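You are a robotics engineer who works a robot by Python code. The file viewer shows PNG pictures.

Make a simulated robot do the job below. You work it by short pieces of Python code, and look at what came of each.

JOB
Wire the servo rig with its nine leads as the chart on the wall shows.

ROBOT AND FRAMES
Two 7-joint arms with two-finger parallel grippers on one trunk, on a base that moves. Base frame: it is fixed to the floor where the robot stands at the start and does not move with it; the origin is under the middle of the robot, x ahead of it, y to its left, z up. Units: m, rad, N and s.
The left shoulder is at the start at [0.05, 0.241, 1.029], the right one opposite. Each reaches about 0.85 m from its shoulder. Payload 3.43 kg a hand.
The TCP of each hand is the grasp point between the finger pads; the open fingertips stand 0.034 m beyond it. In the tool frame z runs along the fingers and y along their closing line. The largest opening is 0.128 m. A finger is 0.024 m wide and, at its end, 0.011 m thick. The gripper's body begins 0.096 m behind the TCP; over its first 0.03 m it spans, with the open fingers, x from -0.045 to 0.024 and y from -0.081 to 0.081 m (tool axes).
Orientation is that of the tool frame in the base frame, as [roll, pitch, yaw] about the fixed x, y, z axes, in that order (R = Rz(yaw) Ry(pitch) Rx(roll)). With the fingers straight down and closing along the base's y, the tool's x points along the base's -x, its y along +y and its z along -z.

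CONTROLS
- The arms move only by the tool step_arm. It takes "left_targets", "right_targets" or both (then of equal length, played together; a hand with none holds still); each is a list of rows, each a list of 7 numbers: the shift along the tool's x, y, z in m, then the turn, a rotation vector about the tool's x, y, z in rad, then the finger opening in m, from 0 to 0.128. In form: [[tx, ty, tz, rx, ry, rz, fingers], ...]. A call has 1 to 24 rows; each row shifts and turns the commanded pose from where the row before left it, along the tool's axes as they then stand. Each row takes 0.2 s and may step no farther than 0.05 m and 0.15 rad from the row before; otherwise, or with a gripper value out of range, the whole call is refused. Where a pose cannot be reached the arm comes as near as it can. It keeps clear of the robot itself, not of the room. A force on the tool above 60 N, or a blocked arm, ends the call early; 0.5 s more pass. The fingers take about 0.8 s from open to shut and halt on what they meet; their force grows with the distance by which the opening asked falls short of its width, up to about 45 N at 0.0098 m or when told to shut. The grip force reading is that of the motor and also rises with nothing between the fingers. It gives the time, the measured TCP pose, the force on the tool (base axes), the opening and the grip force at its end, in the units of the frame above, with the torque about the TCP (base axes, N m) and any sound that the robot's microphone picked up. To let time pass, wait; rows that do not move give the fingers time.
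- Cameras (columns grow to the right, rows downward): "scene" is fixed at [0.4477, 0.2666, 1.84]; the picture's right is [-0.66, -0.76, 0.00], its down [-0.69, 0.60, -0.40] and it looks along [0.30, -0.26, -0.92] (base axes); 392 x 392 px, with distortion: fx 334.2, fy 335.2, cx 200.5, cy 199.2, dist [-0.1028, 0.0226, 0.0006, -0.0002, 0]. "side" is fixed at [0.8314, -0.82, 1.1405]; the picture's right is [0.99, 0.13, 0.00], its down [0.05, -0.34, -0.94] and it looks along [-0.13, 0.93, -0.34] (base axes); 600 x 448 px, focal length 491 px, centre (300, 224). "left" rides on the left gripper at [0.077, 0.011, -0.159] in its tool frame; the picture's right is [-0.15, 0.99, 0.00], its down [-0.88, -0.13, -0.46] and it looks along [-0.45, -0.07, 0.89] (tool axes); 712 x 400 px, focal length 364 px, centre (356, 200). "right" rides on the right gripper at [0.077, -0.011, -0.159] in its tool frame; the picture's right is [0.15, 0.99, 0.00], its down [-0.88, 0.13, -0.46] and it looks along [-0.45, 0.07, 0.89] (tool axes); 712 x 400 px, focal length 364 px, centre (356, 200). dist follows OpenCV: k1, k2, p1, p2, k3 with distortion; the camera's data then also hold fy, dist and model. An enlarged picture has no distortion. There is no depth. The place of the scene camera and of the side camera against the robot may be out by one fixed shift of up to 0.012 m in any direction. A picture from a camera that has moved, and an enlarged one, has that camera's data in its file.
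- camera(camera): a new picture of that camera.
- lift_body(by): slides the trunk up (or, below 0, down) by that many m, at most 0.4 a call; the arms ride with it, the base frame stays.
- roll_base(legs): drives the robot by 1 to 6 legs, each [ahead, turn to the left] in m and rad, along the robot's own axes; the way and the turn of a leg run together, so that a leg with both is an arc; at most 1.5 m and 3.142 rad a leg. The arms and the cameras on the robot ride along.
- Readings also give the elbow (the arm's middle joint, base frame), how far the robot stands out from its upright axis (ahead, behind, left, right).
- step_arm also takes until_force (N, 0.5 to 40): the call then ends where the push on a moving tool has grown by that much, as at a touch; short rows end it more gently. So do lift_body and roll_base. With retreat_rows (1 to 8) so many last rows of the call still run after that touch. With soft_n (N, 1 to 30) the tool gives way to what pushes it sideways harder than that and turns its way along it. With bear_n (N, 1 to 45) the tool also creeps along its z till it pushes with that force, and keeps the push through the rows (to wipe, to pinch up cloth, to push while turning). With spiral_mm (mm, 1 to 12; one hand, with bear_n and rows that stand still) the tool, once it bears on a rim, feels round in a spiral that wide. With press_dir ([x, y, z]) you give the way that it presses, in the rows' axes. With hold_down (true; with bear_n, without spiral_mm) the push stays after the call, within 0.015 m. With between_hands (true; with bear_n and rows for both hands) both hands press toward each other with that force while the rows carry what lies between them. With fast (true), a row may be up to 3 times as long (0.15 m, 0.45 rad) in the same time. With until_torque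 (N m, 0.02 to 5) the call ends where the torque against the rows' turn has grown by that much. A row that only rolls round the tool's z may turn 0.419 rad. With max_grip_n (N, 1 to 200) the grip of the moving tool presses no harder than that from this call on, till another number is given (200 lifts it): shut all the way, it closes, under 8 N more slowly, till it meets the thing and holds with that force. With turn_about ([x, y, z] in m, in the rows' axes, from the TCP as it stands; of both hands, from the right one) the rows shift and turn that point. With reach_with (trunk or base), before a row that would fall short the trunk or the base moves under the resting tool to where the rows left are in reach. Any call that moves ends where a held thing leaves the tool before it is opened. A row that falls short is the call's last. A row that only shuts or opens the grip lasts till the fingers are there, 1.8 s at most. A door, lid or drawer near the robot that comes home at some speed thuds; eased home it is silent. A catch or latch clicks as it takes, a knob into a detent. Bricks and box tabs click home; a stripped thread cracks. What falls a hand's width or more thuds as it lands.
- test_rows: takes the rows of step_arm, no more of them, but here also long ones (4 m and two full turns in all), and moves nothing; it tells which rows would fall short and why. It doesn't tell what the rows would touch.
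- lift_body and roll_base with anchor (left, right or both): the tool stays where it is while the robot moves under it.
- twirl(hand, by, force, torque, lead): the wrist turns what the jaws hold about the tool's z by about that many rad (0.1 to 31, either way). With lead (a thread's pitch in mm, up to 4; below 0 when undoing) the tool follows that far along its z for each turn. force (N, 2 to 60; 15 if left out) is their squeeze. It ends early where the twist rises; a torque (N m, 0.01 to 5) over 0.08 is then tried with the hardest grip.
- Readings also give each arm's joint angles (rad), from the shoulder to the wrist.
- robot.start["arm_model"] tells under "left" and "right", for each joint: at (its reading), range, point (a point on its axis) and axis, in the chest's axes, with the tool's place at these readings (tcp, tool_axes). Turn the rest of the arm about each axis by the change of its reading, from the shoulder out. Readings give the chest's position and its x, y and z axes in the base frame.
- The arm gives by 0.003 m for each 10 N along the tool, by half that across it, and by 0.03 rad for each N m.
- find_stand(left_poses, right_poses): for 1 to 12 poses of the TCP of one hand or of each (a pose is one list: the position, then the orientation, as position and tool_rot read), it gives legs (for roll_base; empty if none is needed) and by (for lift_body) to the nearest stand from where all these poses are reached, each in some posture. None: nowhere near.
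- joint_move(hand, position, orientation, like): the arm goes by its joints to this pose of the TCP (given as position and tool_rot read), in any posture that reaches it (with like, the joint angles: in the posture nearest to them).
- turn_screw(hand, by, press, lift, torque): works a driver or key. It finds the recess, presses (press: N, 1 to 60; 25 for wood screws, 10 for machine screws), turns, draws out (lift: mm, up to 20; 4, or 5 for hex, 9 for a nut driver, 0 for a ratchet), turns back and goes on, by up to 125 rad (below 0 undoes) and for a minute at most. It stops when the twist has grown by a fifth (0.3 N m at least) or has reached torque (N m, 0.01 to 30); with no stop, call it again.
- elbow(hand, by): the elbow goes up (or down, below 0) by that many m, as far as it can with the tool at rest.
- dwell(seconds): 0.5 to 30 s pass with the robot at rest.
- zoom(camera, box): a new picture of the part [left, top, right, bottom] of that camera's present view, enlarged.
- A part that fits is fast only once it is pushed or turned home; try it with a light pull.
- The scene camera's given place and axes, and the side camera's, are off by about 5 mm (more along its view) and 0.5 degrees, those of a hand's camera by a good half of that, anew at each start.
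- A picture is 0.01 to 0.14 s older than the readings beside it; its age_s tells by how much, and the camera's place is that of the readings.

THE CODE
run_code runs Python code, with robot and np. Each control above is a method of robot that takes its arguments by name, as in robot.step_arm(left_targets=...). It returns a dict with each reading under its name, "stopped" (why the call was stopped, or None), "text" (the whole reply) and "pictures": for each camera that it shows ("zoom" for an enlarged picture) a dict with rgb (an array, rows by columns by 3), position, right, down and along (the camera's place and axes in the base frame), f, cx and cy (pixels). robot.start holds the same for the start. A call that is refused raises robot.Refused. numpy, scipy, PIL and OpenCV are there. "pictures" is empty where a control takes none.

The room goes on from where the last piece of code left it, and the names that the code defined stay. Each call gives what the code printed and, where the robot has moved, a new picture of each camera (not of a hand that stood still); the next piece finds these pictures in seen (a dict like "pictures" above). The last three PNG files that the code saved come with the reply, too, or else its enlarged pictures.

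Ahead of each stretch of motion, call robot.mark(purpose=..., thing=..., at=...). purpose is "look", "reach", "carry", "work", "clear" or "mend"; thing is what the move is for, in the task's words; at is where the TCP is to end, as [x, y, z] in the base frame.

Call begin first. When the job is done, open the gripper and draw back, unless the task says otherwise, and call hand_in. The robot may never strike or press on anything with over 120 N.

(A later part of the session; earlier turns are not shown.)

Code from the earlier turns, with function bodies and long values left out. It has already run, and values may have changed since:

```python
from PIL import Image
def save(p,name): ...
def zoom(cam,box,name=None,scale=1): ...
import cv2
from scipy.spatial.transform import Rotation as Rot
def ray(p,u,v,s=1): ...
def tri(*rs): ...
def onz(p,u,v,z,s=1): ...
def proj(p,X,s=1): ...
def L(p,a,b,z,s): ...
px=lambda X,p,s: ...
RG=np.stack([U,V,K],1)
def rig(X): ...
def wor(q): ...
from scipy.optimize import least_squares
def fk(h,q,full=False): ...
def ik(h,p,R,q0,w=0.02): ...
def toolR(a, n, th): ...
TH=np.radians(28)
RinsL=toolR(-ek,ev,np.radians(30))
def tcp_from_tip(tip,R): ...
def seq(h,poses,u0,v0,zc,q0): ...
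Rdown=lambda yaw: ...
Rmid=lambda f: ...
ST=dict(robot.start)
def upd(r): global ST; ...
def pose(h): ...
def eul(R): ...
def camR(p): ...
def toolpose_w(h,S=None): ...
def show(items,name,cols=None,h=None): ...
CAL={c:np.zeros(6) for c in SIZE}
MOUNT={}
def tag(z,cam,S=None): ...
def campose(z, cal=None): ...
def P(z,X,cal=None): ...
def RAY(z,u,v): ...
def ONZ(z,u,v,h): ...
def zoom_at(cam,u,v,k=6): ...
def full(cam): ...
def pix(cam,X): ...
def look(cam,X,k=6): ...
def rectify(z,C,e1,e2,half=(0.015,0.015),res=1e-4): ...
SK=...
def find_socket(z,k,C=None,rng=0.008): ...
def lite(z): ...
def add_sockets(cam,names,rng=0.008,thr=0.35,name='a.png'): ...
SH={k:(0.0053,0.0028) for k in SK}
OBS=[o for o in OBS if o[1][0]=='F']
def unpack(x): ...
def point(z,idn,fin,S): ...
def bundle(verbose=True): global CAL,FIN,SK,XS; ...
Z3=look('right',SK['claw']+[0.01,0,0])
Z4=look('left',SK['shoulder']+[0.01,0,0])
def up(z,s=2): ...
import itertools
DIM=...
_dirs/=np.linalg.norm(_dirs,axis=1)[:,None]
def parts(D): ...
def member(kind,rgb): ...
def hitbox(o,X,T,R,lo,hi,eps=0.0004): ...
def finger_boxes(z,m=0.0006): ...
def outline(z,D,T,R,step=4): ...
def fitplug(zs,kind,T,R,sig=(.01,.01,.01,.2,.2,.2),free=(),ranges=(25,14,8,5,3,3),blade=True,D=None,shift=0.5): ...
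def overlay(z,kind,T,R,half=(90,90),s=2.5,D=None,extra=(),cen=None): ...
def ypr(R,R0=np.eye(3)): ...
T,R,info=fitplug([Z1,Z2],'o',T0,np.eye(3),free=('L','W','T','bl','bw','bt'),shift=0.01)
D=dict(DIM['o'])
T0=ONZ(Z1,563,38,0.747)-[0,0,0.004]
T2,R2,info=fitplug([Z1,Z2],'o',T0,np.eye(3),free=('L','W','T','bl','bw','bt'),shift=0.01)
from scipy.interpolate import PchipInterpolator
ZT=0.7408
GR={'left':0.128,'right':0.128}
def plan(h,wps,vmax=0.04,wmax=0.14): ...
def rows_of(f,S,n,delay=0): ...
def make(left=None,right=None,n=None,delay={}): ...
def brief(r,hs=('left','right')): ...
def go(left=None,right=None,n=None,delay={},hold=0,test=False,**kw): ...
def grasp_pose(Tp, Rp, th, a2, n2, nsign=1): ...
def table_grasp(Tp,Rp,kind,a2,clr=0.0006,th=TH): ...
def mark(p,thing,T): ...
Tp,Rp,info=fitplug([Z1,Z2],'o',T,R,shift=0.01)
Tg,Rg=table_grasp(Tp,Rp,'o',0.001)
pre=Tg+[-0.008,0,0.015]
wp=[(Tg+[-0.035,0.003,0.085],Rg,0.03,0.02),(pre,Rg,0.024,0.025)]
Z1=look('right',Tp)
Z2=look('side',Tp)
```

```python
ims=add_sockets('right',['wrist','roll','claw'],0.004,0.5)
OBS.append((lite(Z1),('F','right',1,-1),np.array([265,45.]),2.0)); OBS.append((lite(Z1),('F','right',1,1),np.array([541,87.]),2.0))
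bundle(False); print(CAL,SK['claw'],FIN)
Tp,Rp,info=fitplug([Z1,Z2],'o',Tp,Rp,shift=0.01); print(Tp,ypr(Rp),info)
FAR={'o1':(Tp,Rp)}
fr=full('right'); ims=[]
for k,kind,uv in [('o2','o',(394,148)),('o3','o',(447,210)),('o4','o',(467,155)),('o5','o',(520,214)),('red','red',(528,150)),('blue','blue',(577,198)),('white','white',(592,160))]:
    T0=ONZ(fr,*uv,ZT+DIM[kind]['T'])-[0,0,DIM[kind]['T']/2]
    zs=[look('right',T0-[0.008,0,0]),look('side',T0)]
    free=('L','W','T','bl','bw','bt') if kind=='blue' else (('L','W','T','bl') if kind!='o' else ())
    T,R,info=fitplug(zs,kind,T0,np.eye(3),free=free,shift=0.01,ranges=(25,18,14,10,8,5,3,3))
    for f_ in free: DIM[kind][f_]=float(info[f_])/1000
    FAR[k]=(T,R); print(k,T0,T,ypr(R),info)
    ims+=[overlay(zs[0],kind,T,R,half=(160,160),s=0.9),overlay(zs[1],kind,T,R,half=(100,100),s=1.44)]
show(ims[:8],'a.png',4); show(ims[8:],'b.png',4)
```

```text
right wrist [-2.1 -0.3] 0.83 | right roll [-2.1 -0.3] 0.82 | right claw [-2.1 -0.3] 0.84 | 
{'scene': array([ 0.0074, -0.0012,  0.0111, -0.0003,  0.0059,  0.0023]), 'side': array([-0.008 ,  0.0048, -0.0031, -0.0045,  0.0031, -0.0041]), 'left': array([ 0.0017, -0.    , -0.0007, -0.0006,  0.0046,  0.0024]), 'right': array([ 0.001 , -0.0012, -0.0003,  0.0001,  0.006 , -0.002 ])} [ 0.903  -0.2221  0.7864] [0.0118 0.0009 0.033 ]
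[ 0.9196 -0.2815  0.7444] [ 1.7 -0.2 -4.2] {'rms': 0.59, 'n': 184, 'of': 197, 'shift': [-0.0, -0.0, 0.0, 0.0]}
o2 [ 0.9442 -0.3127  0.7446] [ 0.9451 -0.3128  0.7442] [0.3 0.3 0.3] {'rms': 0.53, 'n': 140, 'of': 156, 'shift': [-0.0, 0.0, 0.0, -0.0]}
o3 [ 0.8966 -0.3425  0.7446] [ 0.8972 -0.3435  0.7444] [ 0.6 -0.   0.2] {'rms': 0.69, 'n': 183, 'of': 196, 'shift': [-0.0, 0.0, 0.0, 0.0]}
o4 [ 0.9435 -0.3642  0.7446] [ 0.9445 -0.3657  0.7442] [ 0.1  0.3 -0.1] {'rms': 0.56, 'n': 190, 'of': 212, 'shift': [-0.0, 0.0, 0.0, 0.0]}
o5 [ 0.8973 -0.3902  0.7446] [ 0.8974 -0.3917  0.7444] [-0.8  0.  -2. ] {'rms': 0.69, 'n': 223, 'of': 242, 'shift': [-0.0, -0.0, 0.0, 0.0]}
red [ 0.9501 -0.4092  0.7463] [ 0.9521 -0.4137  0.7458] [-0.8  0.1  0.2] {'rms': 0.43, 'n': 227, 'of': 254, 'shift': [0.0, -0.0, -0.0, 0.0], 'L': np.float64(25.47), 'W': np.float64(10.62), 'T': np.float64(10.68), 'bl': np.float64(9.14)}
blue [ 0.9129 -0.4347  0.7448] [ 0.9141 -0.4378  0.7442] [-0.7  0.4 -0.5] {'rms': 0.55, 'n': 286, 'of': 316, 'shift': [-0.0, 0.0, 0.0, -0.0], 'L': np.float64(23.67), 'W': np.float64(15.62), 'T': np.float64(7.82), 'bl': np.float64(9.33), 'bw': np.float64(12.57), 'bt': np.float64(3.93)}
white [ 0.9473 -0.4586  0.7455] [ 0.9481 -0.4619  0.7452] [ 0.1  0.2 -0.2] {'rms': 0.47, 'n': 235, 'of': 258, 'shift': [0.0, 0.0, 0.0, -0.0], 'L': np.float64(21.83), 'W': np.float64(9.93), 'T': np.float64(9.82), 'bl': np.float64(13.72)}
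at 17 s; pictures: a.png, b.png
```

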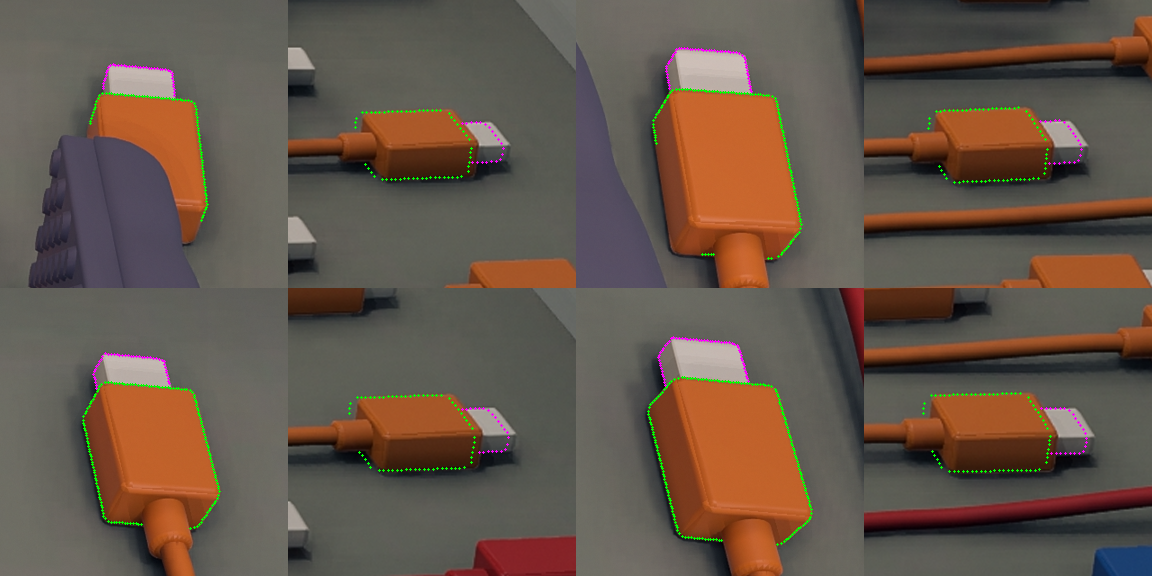

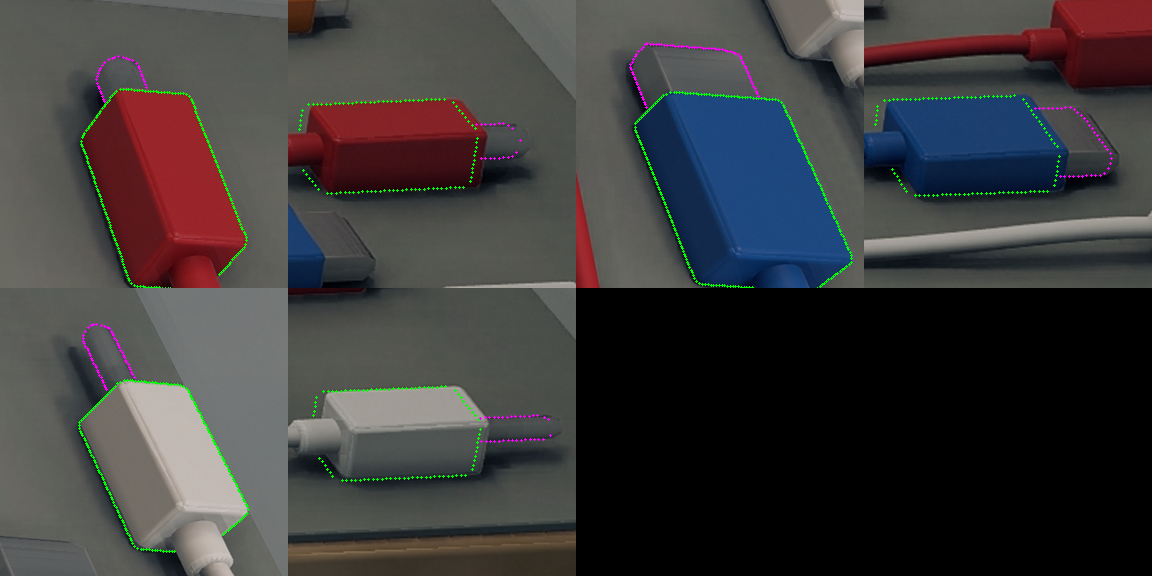

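```python
def tool_from_cam(z):
    h=z['cam']; Rc=RG.T@camR(z); u_,_,v_=np.linalg.svd(Rc); R=(u_@v_)@MOUNT[h][1].T
    return rig(z['position'])-R@MOUNT[h][0],R
def tool_from_q(h,S=None):
    S=S or ST; T,R=fk(h,S[h+'_joint angles']); C=np.array(S['chest axes']).T
    return rig(np.array(S['chest position'])+C@T),RG.T@C@R
seenk=set()
for z,idn,uv,sg in OBS:
    if z['cam'] in MOUNT:
        key=(z['cam'],tuple(z['tools'][z['cam']][0].round(5)),tuple(z['position']))
        if key in seenk: continue
        seenk.add(key); T,R,_=z['tools'][z['cam']]; Tc,Rc=tool_from_cam(z)
        print(z['cam'],T,((Tc-T)*1000).round(1),(Rot.from_matrix(Rc@R.T).as_rotvec()*1000).round(1))
print(pre,pose('right')[0],tool_from_q('right')[0],tool_from_cam(fr)[0])
print(rig(ST['chest position']),ST['robot x, y, heading'],ST['chest axes'])
print(Z1['position'],fr['position'],seen['right']['position'])
```

```text
right [ 0.4294 -0.3289  0.9167] [ 0.3 -0.  -0.1] [-0.5  0.  -0.3]
left [ 0.3815 -0.0241  0.9595] [ 0.5  0.  -0.5] [-1.  -3.1  1.4]
right [ 0.8343 -0.2637  0.9162] [-0.6 -0.2  0.9] [-0.9  1.6  1. ]
left [0.7229 0.0227 0.9595] [ 0.4  0.2 -0.8] [-1.9 -1.2 -0.3]
right [ 0.8771 -0.2795  0.7824] [1.3 0.8 1.5] [ 0.2 -2.  -0.6]
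[ 0.8792 -0.2786  0.783 ] [ 0.8771 -0.2795  0.7824] [ 0.8784 -0.2788  0.7823] [ 0.8785 -0.2787  0.7839]
[ 0.343  -0.0362  1.1085] [0.3428, 0.0397, 0.217] [[0.9761, 0.2172, 0.0], [-0.2172, 0.9761, 0.0], [0.0, 0.0, 1.0]]
[ 0.814  -0.0889  0.9265] [ 0.814  -0.0889  0.9265] [ 0.814  -0.0889  0.9265]
at 17 s; pictures: none, as the robot has not moved
```

```python
EST={};VAR={}
def reading(h,r=None):
    T,R=toolpose_w(h); T=rig(T); R=RG.T@R
    p=(r or {}).get('pictures',{}).get(h) or robot.camera(camera=h)['pictures'][h]
    p=dict(p); p['cam']=h; Tc,Rc=tool_from_cam(p)
    return (T+Tc)/2,R@Rot.from_rotvec(Rot.from_matrix(R.T@Rc).as_rotvec()/2).as_matrix()
def fuse(h,r=None,pred=None,dist=0):
    T,R=reading(h,r); s2=0.00055**2
    if pred is None or np.linalg.norm(pred-T)>0.004+0.01*dist: EST[h]=(T,R); VAR[h]=s2
    else:
        v=VAR[h]+(0.00015+0.004*dist)**2; k=v/(v+s2); EST[h]=(pred+k*(T-pred),R); VAR[h]=v*(1-k)
    return T
def pose(h): return EST[h][0].copy(),EST[h][1].copy()
def tag(z,cam,S=None):
    z['cam']=cam; z['tools']={h:(*pose(h),ST[h+'_grip_width']) for h in('left','right')}; return z
old=rig(ST['right_position'])
fuse('left'); VAR['right']=0.0005**2; fuse('right',pred=pre,dist=0.0); print(EST['right'][0])
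for z,idn,uv,sg in OBS:
    if np.allclose(z['tools']['right'][0],old,atol=1e-6): z['tools']=dict(z['tools'],right=(*pose('right'),ST['right_grip_width']))
import inspect
bundle(False); print({k:(v*1000).round(1) for k,v in CAL.items()},SK['claw'],SK['base'],FIN)
def go(left=None,right=None,n=None,delay={},hold=0,test=False,**kw):
    out=make(left,right,n,delay); rows={h:r.tolist()+[[0]*6+[float(r[-1,6])]]*hold for h,(r,_) in out.items()}
    N=len(next(iter(rows.values()))); k=int(np.ceil(N/24)); cuts=np.linspace(0,N,k+1).round().astype(int)
    if test:
        print(N,'rows'); print(robot.test_rows(**{h+'_targets':r[:24] for h,r in rows.items()})['text']); return out
    for a,b in zip(cuts[:-1],cuts[1:]):
        r=upd(robot.step_arm(**{h+'_targets':rr[a:b] for h,rr in rows.items()},**kw))
        for h in rows: GR[h]=rows[h][b-1][6]
        if r['stopped']: break
    errs=[]
    for h,w in(('left',left),('right',right)):
        if w:
            d=np.linalg.norm(np.array(rows[h])[:,:3],axis=1).sum()
            T=fuse(h,r,None if r['stopped'] else np.array(w[-1][0]),d)
            errs.append(f"   {h} {N} rows; err mm {((T-w[-1][0])*1000).round(1)} deg {np.degrees(Rot.from_matrix(pose(h)[1]@w[-1][1].T).as_rotvec()).round(2)}")
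    brief(r,list(rows)); print('\n'.join(errs))
    return r
def brief(r,hs=('left','right')):
    print('t',r['t'],'stopped:',r['stopped'])
    for h in hs:
        T,R=pose(h); print(' ',h,'tcp',T.round(4),'F',rig(r[h+'_force']).round(1),'M',rig(r[h+'_wrist_torque']).round(2),'w',r[h+'_grip_width'],'gf',r[h+'_grasp_force'],'q',np.round(r[h+'_joint angles'],2))
    known=('t:','left_','right_','trunk','robot x','stands','chest','right joints allow','left joints allow')
    ex=[l for l in r['text'].split('\n') if not l.startswith(known)]
    if ex: print('  ',ex)
def grip(h,w,n=1,**kw):
    r=upd(robot.step_arm(**{h+'_targets':[[0]*6+[w]]*n},**kw)); GR[h]=w; fuse(h,r,None if r['stopped'] else pose(h)[0]); brief(r,[h]); return r
tag(Z1,'right');tag(Z2,'side')
Tp,Rp,info=fitplug([Z1,Z2],'o',Tp,Rp,shift=2.0); print(Tp,ypr(Rp),info)
Tg,Rg=table_grasp(Tp,Rp,'o',0.001); print(Tg)
r=go(right=[(Tg,Rg,0.02,0.006)],until_force=6)
Z1=look('right',Tp); Z2=look('side',Tp); show([Z1,Z2],'a.png')
```

```text
[ 0.8785 -0.2788  0.7831]
{'scene': array([ 8.3, -0.6, 10.3,  0.4,  4.8,  2.3]), 'side': array([-7.9,  4.5, -3.4, -4.4,  3.2, -5.5]), 'left': array([ 1.5,  0. , -1. , -0.8,  5.5,  2.9]), 'right': array([ 1.1, -0.7, -0.3,  2.4,  5.4, -2.3])} [ 0.9034 -0.2217  0.7871] [ 0.9041 -0.0116  0.7871] [0.0118 0.0009 0.0329]
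[ 0.921  -0.2808  0.7452] [ 1.7 -0.4 -4.1] {'rms': 0.48, 'n': 197, 'of': 197, 'shift': [-0.4, 0.2, 1.5, 1.3]}
[ 0.8864 -0.2783  0.7685]
t 18.0 stopped: None
  right tcp [ 0.8868 -0.2786  0.7683] F [-0.3 -0.8 -0.3] M [0.03 0.03 0.01] w 0.0198 gf 0.1 q [ 0.89  0.94 -1.58  1.99 -0.21 -1.12 -1.43]
   right 3 rows; err mm [ 0.8 -0.6 -0.5] deg [0.14 0.01 0.09]
at 18 s; pictures: scene, right, side, a.png
```

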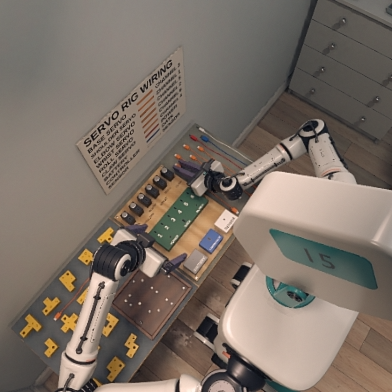

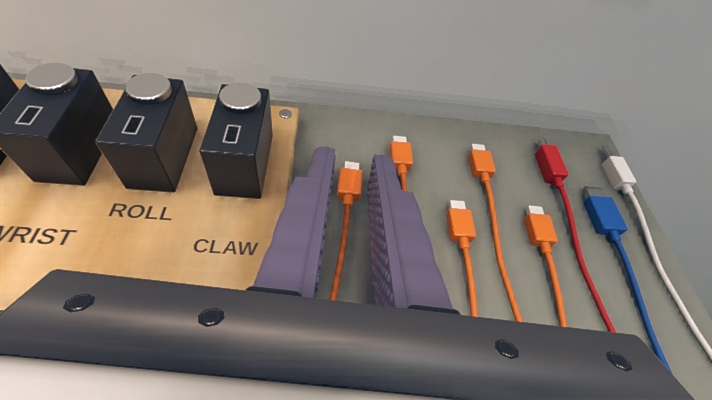

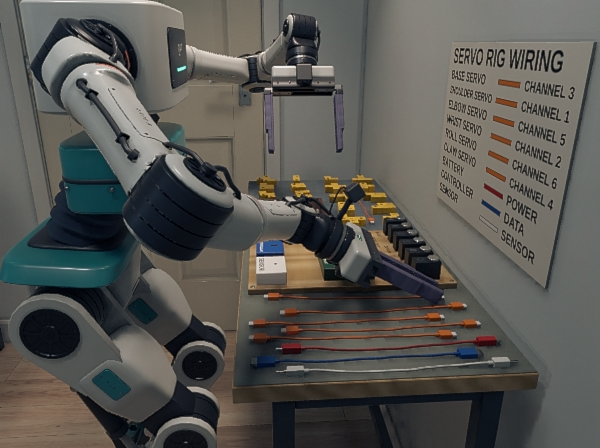

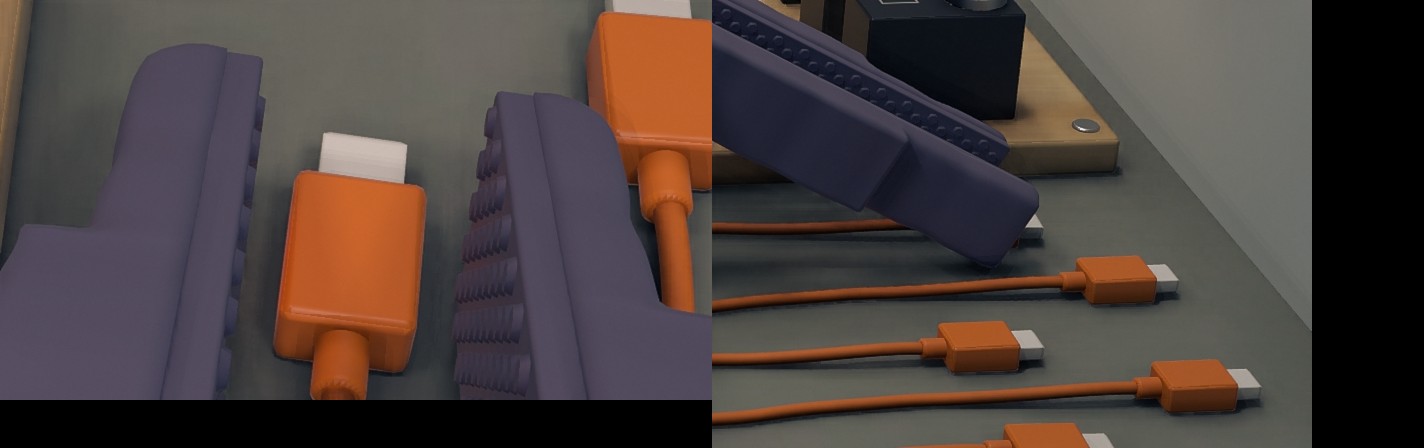

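```python
r=grip('right',0.0,max_grip_n=35)
HELD={}
def in_hand(h,kind,Tp=None,Rp=None,sig=(.002,.002,.0002,.01,.02,.03),**kw):
    T,R=pose(h)
    if Tp is None: Tp,Rp=T+R@HELD[h][0],R@HELD[h][1]
    z=look(h,Tp-Rp[:,0]*0.004)
    T2,R2,info=fitplug([z],kind,Tp,Rp,sig=sig,shift=0.01,**kw)
    HELD[h]=(R.T@(T2-T),R.T@R2,kind)
    print(h,'in hand',(HELD[h][0]*1000).round(2),'moved',(Rp.T@(T2-Tp)*1000).round(2),ypr(R2,Rp),info)
    return z,T2,R2
Rflat=Rot.from_euler('z',np.arctan2(Rp[1,0],Rp[0,0])).as_matrix()
z,T2,R2=in_hand('right','o',Tp,Rflat)
Z2=look('side',Tp); show([overlay(z,'o',T2,R2,half=(200,180),s=1.5),Z2],'a.png')
```

```text
t 19.2 stopped: None
  right tcp [ 0.8869 -0.2787  0.7682] F [-0.3  0.6  0.3] M [-0.02 -0.01  0.02] w 0.0117 gf 44.7 q [ 0.89  0.94 -1.58  1.99 -0.21 -1.12 -1.43]
right in hand [-4.12 -0.08 41.14] moved [ 0.16 -0.13  0.05] [-0.2 -0.4 -1.1] {'rms': 0.9, 'n': 121, 'of': 123, 'shift': [0.0, -0.0]}
at 19 s; pictures: scene, right, side, a.png
```

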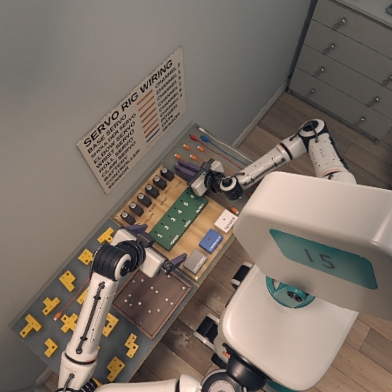

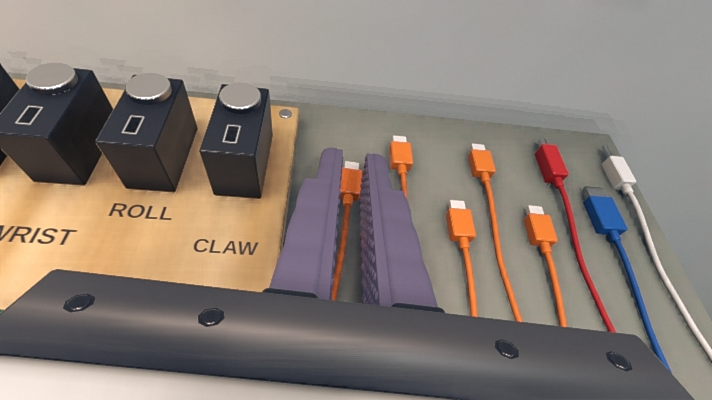

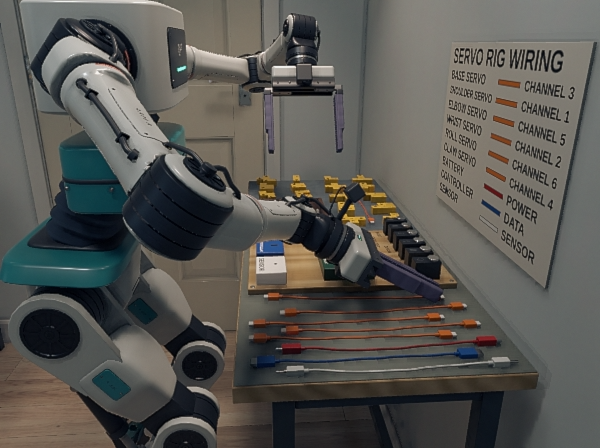

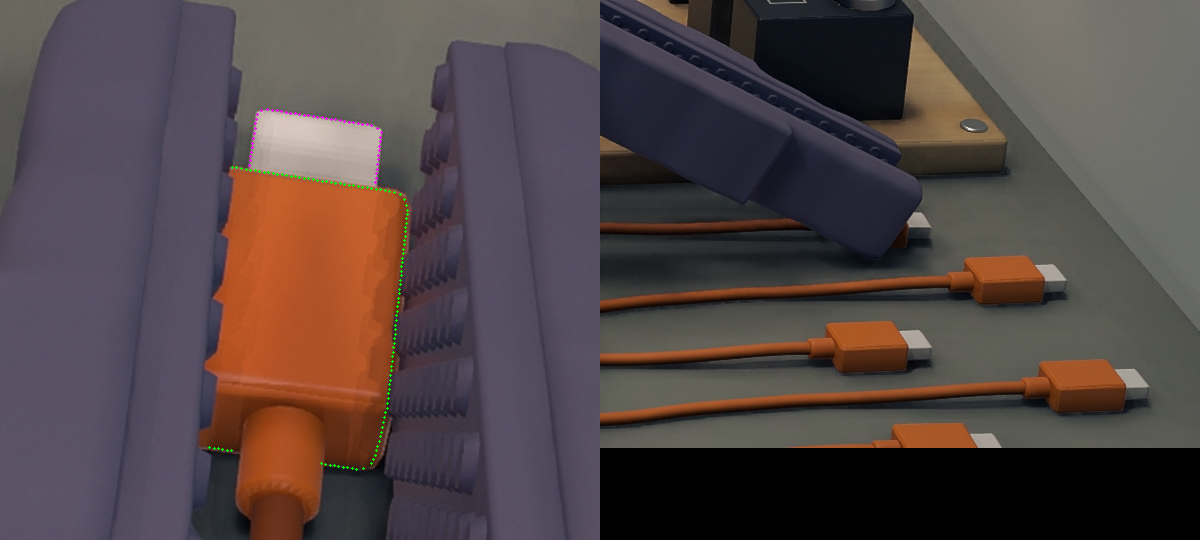

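```python
def finger_boxes(z,m=0.0006):
    out=[]
    for h,(T,R,w) in z['tools'].items():
        for s in(-1,1):
            for (za,zb,th,xw) in((-0.004,0.034,0.012,0.012),(-0.1,-0.004,0.018,0.0135)):
                ys=sorted([s*(w/2-0.0001),s*(w/2+th+m)]); out.append((T,R,(-xw-m,ys[0],za),(xw+m,ys[1],zb+m)))
        out.append((T,R,(-0.045,-0.07,-0.17),(0.024,0.07,-0.096)))
    return out
z,T2,R2=in_hand('right','o',Tp,Rflat)
def plugR(pitch,yaw): return Rot.from_euler('ZY',[yaw,pitch],degrees=True).as_matrix()
def hand_for(h,Tp,Rp):
    R=Rp@HELD[h][1].T; return np.array(Tp)-R@HELD[h][0],R
def tipw(tip,R,g=None,*a): return (tcp_from_tip(tip,R),R,g,*a)
PR=plugR(90,-90); PL=plugR(90,90)
HO=np.array([0.74,-0.24,1.05])
wr=[hand_for('right',Tp+[-0.01,0,0.04],plugR(3,-4)),hand_for('right',[0.82,-0.285,0.90],plugR(42,-15)),hand_for('right',[0.745,-0.28,1.0],plugR(73,-52)),hand_for('right',HO,PR)]
wl=[tipw((0.74,-0.08,0.90),RinsL,0.04)]
out=go(left=wl,right=wr,test=True)
```

```text
right in hand [-4.12  0.03 41.18] moved [ 0.2  -0.24  0.03] [ 0.1 -0.2  0.2] {'rms': 0.42, 'n': 76, 'of': 77, 'shift': [0.0, -0.0]}
21 rows
every row is in reach
at 19 s; pictures: scene, side, 186_zoom.png
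```

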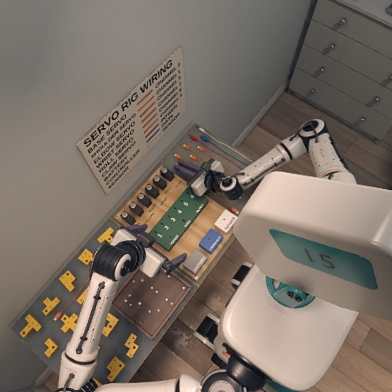

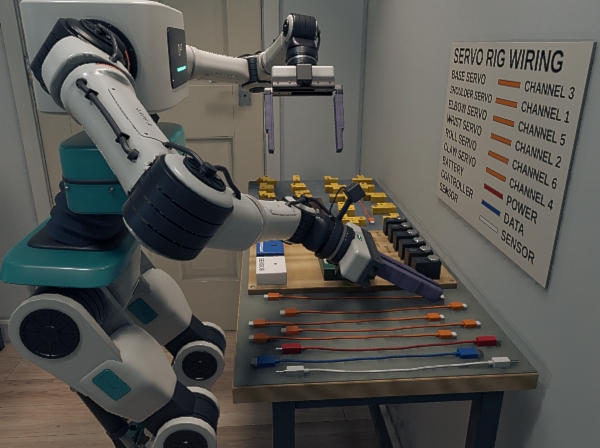

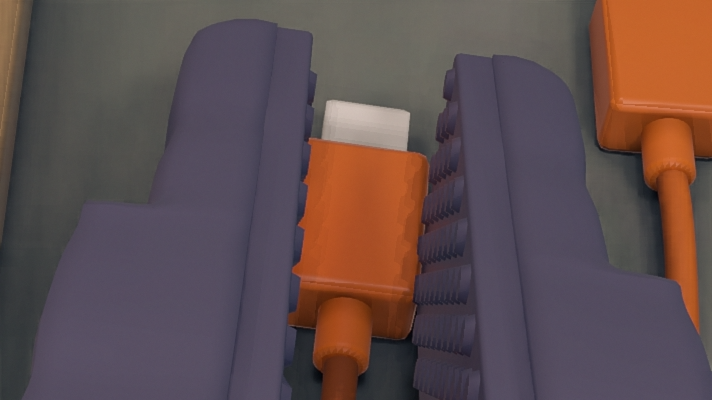

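```python
mark('carry','first orange lead',wr[-1][0])
r=go(left=wl,right=wr,n=23)
```

```text
t 24.9 stopped: None
  left tcp [ 0.74   -0.0625  0.9292] F [-1.1  0.1 -0.2] M [ 0.03  0.   -0.01] w 0.0403 gf 0.0 q [ 1.32  0.48 -1.21  1.93  1.54 -1.36 -0.18]
  right tcp [ 0.7407 -0.2611  1.0843] F [-0.3 -0.4 -0.2] M [ 0.02 -0.    0.  ] w 0.0117 gf 44.6 q [ 1.84  1.13 -1.31  1.83  2.18 -1.66 -0.69]
   left 23 rows; err mm [-0.   0.8 -0.4] deg [-0.    0.21  0.06]
   right 23 rows; err mm [ 0.7  2.2 -0. ] deg [-0.22  0.04  0.25]
at 25 s; pictures: scene, right, left, side
```

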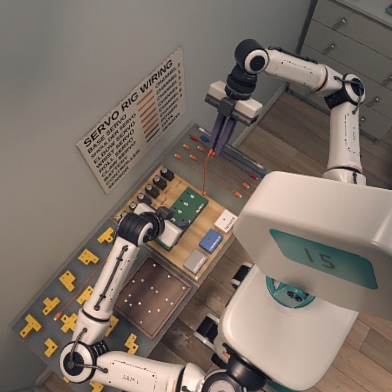

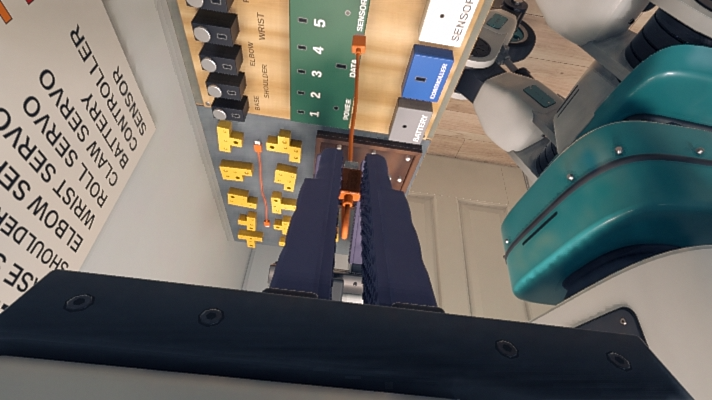

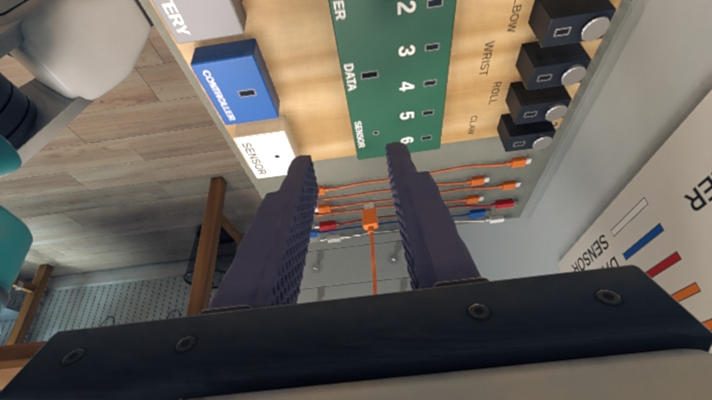

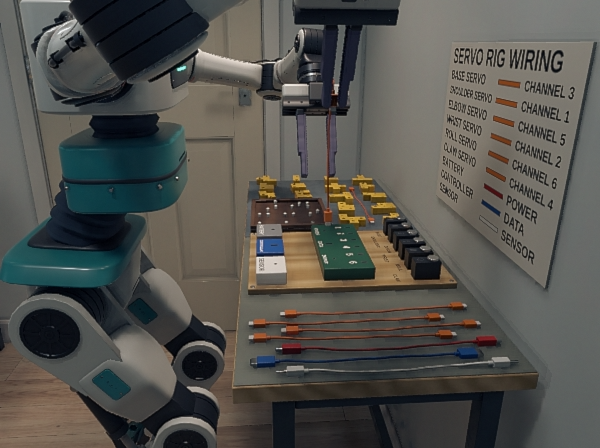

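```python
z0,T2,R2=in_hand('right','o')
fl,fr,fs=full('left'),full('right'),full('side')
X,e=tri(RAY(fl,370,218),RAY(fr,358.5,44),RAY(fs,328,215)); print(X,e)
zs=[look(c,X) for c in('left','right','side','scene')]
Tq,Rq,info=fitplug(zs,'o',X-[0,0,0.009],PL,sig=(.01,.01,.01,.3,.3,.3),shift=3); print(Tq,ypr(Rq,PL),info)
show([overlay(z,'o',Tq,Rq,half=(100,100),s=1.8) for z in zs]+[overlay(z0,'o',T2,R2,half=(180,180),s=1)],'a.png',3)
```

```text
right in hand [-4.04 -0.11 41.28] moved [0.12 0.14 0.02] [ 0.  -1.6  0.5] {'rms': 0.47, 'n': 73, 'of': 75, 'shift': [0.0, -0.0]}
[ 0.7426 -0.2032  0.864 ] [0.0012, 0.0015, 0.002]
[ 0.7426 -0.2044  0.8543] [-6.3  2.5 -0.8] {'rms': 0.62, 'n': 259, 'of': 279, 'shift': [1.9, -1.3, 1.5, -0.6, -1.4, -1.0, 0.4, -0.3]}
at 25 s; pictures: a.png
```

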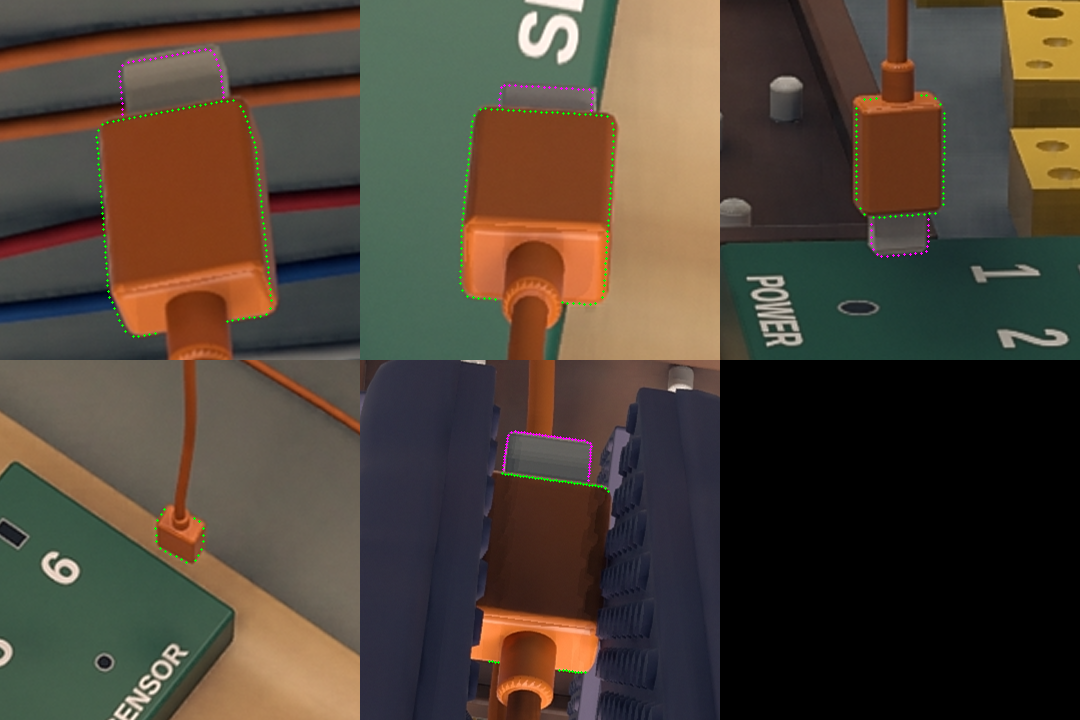

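```python
zs=[look(c,X) for c in('left','right','side','scene')]
Tq2,Rq2,info=fitplug(zs,'o',Tq,Rq,sig=(.01,.01,.01,.3,.3,.3),shift=3,ranges=(14,8,5,3,3)); print((Tq2-Tq)*1000,ypr(Rq2,PL),info)
Tq,Rq=Tq2,Rq2
THL=np.radians(30)
Tg,Rg=grasp_pose(Tq,Rq,THL,-0.002,0.007)
mark('reach','free plug of the first orange lead',Tg)
r=go(left=[(Tg+[0,0.04,0.008],Rg,0.034,0.03),(Tg,Rg,0.024,0.02)])
zs=[look(c,X) for c in('left','right','side')]
Tq2,Rq2,info=fitplug(zs,'o',Tq,Rq,sig=(.01,.01,.01,.1,.1,.1),shift=3); print((Tq2-Tq)*1000,ypr(Rq2,PL),info)
show([overlay(z,'o',Tq2,Rq2,half=(180,180),s=1.1) for z in zs],'a.png',3)
```

```text
[ 0.0014  0.0018 -0.0034] [-6.2  2.4 -0.8] {'rms': 0.64, 'n': 259, 'of': 279, 'shift': [1.9, -1.4, 1.5, -0.6, -1.4, -1.0, 0.4, -0.4]}
t 27.4 stopped: None
  left tcp [ 0.7395 -0.1895  0.8911] F [0.4 0.2 0.8] M [ 0.    0.02 -0.01] w 0.0296 gf 0.1 q [ 1.28  0.13 -1.33  1.72  1.26 -1.25  0.06]
   left 7 rows; err mm [-1.6 -0.3  0. ] deg [ 0.2  -0.07 -0.06]
[-0.2698  0.908  -0.6955] [-5.2  2.3 -0.5] {'rms': 0.48, 'n': 318, 'of': 326, 'shift': [1.4, -1.1, 2.0, -1.8, -1.9, -1.8]}
at 27 s; pictures: scene, left, side, a.png
```

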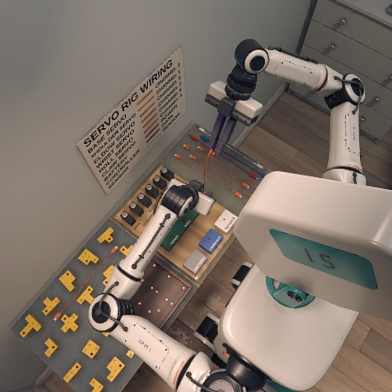

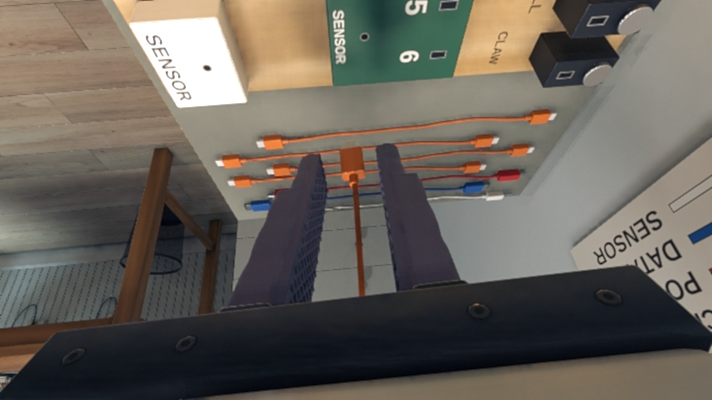

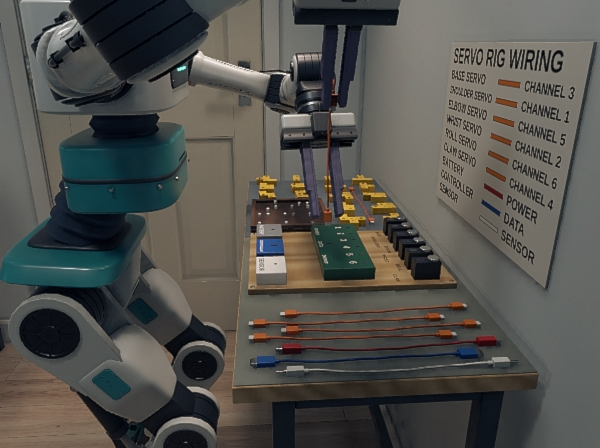

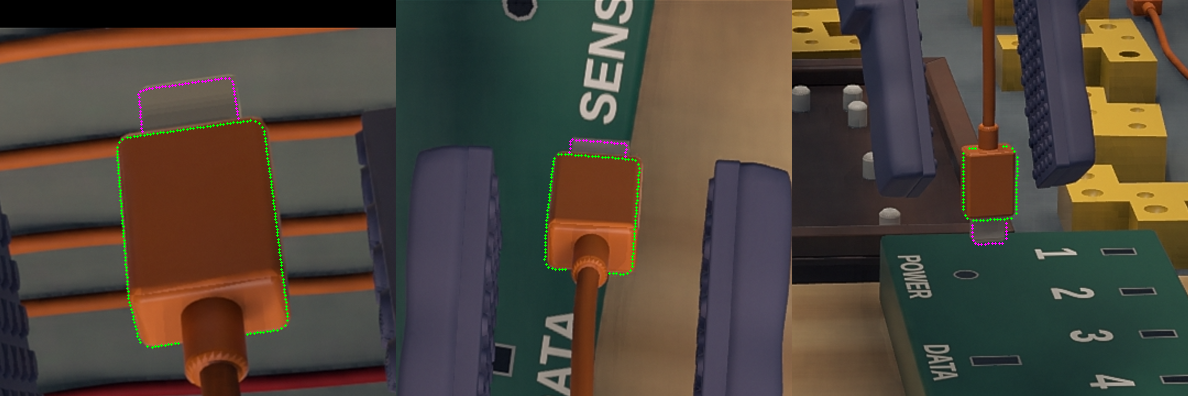

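```python
r=grip('left',0.0,max_grip_n=35)
def in_hand_multi(h,kind,cams,Tp=None,Rp=None,sig=(.003,.002,.003,.02,.1,.02),ranges=(20,12,8,5,3,3)):
    T,R=pose(h)
    if Tp is None: Tp,Rp=T+R@HELD[h][0],R@HELD[h][1]
    # pads centre the plug and square it to their faces
    q=R.T@(Tp-T); q[1]=0; Tp=T+R@q; y=R[:,1]*np.sign(R[:,1]@Rp[:,1]); a=Rp[:,0]-y*(Rp[:,0]@y); a/=np.linalg.norm(a); Rp=np.stack([a,y,np.cross(a,y)],1)
    zs=[look(c,Tp-Rp[:,0]*0.004) for c in cams]
    T2,R2,info=fitplug(zs,kind,Tp,Rp,sig=sig,shift=2,ranges=ranges)
    T3,R3,info3=fitplug(zs[:1],kind,T2,R2,sig=(.0005,.0005,.0005,.004,.004,.01),shift=0.01,ranges=(8,5,3))
    HELD[h]=(R.T@(T3-T),R.T@R3,kind); th=np.degrees(np.arctan2(HELD[h][1][0,0],HELD[h][1][2,0]))
    print(h,'in hand',(HELD[h][0]*1000).round(2),'theta',round(th,1),'moved',(Rp.T@(T3-Tp)*1000).round(2),ypr(R3,Rp),info,info3)
    return [overlay(z,kind,*((T3,R3) if i==0 else (T2,R2)),half=(180,180) if z['cam']==h else (120,120),s=1 if z['cam']==h else 1.5) for i,z in enumerate(zs)]
show(in_hand_multi('left','o',['left','right','side'],Tq2,Rq2),'a.png')
```

```text
t 28.2 stopped: None
  left tcp [ 0.7393 -0.1896  0.8911] F [-0.5  0.3  0.1] M [0.   0.02 0.  ] w 0.0117 gf 32.8 q [ 1.28  0.13 -1.33  1.72  1.26 -1.25  0.06]
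left in hand [ 8.15 -0.16 39.26] theta 29.8 moved [0.01 0.16 0.1 ] [0.  0.1 0.5] {'rms': 0.47, 'n': 155, 'of': 157, 'shift': [0.5, -0.7, 0.7, -1.5, -1.1, -2.0]} {'rms': 0.34, 'n': 80, 'of': 80, 'shift': [0.0, -0.0]}
at 28 s; pictures: scene, left, side, a.png
```

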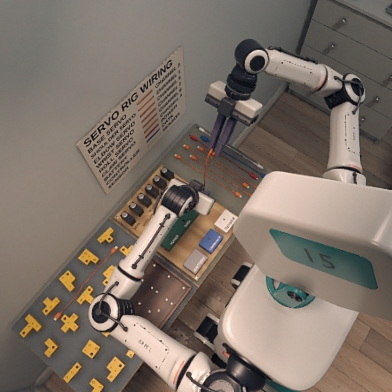

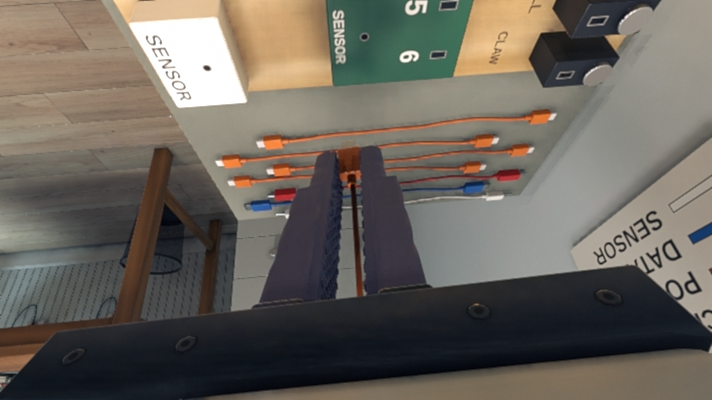

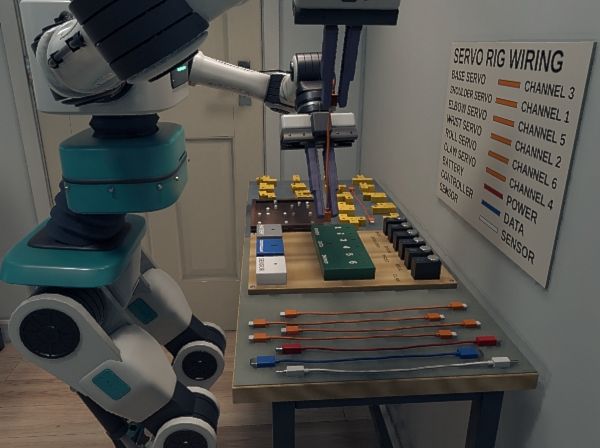

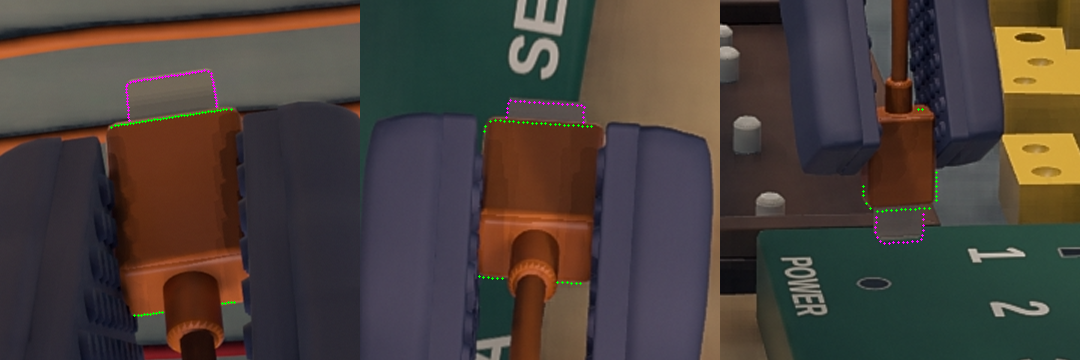

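```python
USED=set()
def register(h,names=None,rng=0.003,thr=0.55,apply=True):
    ob=[]
    for k in names or SK:
        if k in USED: continue
        uv=pix(h,SK[k]); o,Rc=campose(tag({},h))
        if not(10<uv[0]<702 and 10<uv[1]<290) or (SK[k]-o)@Rc[:,2]<0.05: continue
        z0=tag({},h)
        if any(hitbox(o,SK[k][None],*fb)[0] for fb in finger_boxes(z0)): continue
        z=look(h,SK[k]); X,s=find_socket(z,k,rng=rng)
        if s>(thr if k not in('data','ctrl') else 0.45) and np.abs(X-SK[k]).max()<rng-0.0002: ob.append((k,lite(z),P(z,X)))
    T,R=pose(h)
    def f(x):
        out=[]
        for k,z,uv in ob:
            z2=dict(z,tools={h:(T+x[:3],Rot.from_rotvec(x[3:]).as_matrix()@R,0)}); out+=list((P(z2,SK[k])-uv)/1.5)
        return np.r_[out,x[:3]/0.0006,x[3:]/0.0012]
    s=least_squares(f,np.zeros(6),x_scale=1e-3,loss='soft_l1',f_scale=2); x=s.x
    print(h,'registered on',len(ob),'shift mm',(x[:3]*1000).round(2),'mrad',(x[3:]*1000).round(1),'res px',(np.sqrt(np.mean(f(x)[:-6]**2))*1.5).round(1) if ob else None)
    for k,z,uv in ob: REG.append((z,('S',k),uv,0.7))
    if apply and len(ob)>=3: EST[h]=(T+x[:3],Rot.from_rotvec(x[3:]).as_matrix()@R); VAR[h]=0.0003**2
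    return x
REG=[]
def over(h,k,gap,off=(0,0,0)):
    kind=HELD[h][2]; return hand_for(h,SK[k]+[0,0,DIM[kind]['bl']+gap]+np.array(off),PL if h=='left' else PR)
def plug_now(h):
    T,R=pose(h); return T+R@HELD[h][0],R@HELD[h][1]
def check_sep(out):
    # distance of the two plug backs along the planned rows
    ps={}
    for h in('left','right'):
        if h in out:
            Y=out[h][1]; Rs=Rot.from_quat(Y[:,3:7]).as_matrix(); ps[h]=Y[:,:3]+Rs@(HELD[h][0]-HELD[h][1][:,0]*0.02)
        else: T,R=plug_now(h); ps[h]=(T-R[:,0]*0.02)[None]
    d=ps['left']-ps['right']; print('plug distance',np.linalg.norm(d,axis=1).round(3),'\nv gap',d[:,1].round(3))
wl=[over('left','c3',0.05,(-0.015,-0.02,0)),over('left','c3',0.005)+(None,0.02)]
wr=[hand_for('right',[0.80,-0.215,0.96],PR),hand_for('right',[0.895,-0.16,0.86],PR)]
check_sep(make(wl,wr,n=10))
mark('carry','first orange lead to CHANNEL 3',wl[-1][0])
r=go(left=wl,right=wr,n=10)
def rim(k,C=None):
    C=SK[k] if C is None else C; s=SH[k]
    if len(s)==2: return C+np.array([[s[0],s[1],0],[s[0],-s[1],0],[-s[0],-s[1],0],[-s[0],s[1],0]])
    t=np.linspace(0,2*np.pi,24,endpoint=False); return C+s[0]*np.c_[np.cos(t),np.sin(t),0*t]
def aim(h,k,others=('side',)):
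    kind=HELD[h][2]; register(h)
    Tp,Rp=plug_now(h); tip=Tp+Rp[:,0]*DIM[kind]['bl']; mid=(Tp+SK[k])/2+[0,0,0.004]
    z=look(h,mid); T2,R2,info=fitplug([z],kind,Tp,Rp,sig=(.001,.001,.0003,.004,.01,.01),shift=0.01,ranges=(12,8,5,3,3))
    T,R=pose(h); HELD[h]=(R.T@(T2-T),R.T@R2,kind)
    X,s=find_socket(z,k,rng=0.003); tip=T2+R2[:,0]*DIM[kind]['bl']
    print('plug moved in hand',(Rp.T@(T2-Tp)*1000).round(2),ypr(R2,Rp),info,'| socket seen off',((X-SK[k])*1000).round(2),round(s,2))
    print('tip - socket mm',((tip-SK[k])*1000).round(2),'plug turn',ypr(R2,PL if h=='left' else PR))
    ims=[overlay(z,kind,T2,R2,half=(180,180),s=1.2,extra=[rim(k)],cen=mid)]
    for c in others:
        z2=look(c,mid); X2,s2=find_socket(z2,k,rng=0.003)
        T3,R3,info=fitplug([z2],kind,T2,R2,sig=(.002,.002,.002,.002,.002,.002),shift=0.01,ranges=(10,6,4,3))
        d=(P(z2,T3)-P(z2,T2))-(P(z2,X2)-P(z2,SK[k])); o,Rc=campose(z2); mm=d*((T2-o)@Rc[:,2])/z2['f']*1000
        print(' ',c,'plug against socket differs by (right,down) mm',mm.round(2),'n',info['n'],'rms',info['rms'],'socket',round(s2,2))
        ims.append(overlay(z2,kind,T3,R3,half=(120,120),s=1.8,extra=[rim(k,X2)],cen=mid))
    show(ims,'a.png')
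aim('left','c3',('side','right'))
```

```text
plug distance [0.199 0.19  0.176 0.165 0.156 0.146 0.136 0.13  0.126 0.125 0.127] 
v gap [0.035 0.046 0.065 0.079 0.089 0.091 0.089 0.085 0.078 0.068 0.061]
t 30.8 stopped: None
  left tcp [ 0.8086 -0.0866  0.8266] F [-0.4 -0.5  0.7] M [-0.01  0.    0.02] w 0.0117 gf 32.6 q [ 1.18  0.36 -1.31  1.59  1.42 -1.2  -0.44]
  right tcp [ 0.8949 -0.1853  0.8942] F [-0.6  0.2  0.4] M [ 0.    0.   -0.01] w 0.0117 gf 45.3 q [ 1.49  0.71 -1.48  1.34  1.94 -1.3  -0.99]
   left 10 rows; err mm [-0.5 -0.3 -0.7] deg [-0.33 -0.16  0.17]
   right 10 rows; err mm [-0.3 -1.5  0.5] deg [ 0.02 -0.1  -0.07]
left registered on 10 shift mm [-0.01 -0.87  0.47] mrad [1.  1.1 0. ] res px 0.6
plug moved in hand [ 0.07 -0.09  0.13] [-0.  -0.7 -0.1] {'rms': 0.63, 'n': 78, 'of': 78, 'shift': [-0.0, -0.0]} | socket seen off [ 0.  -0.1  0. ] 0.54
tip - socket mm [-0.12 -1.11  4.95] plug turn [-0.2 -0.4 -0.2]
  side plug against socket differs by (right,down) mm [-0.06  0.  ] n 27 rms 0.62 socket 0.67
  right plug against socket differs by (right,down) mm [ 0.06 -0.22] n 85 rms 0.64 socket 0.44
at 31 s; pictures: scene, right, left, side, a.png
```

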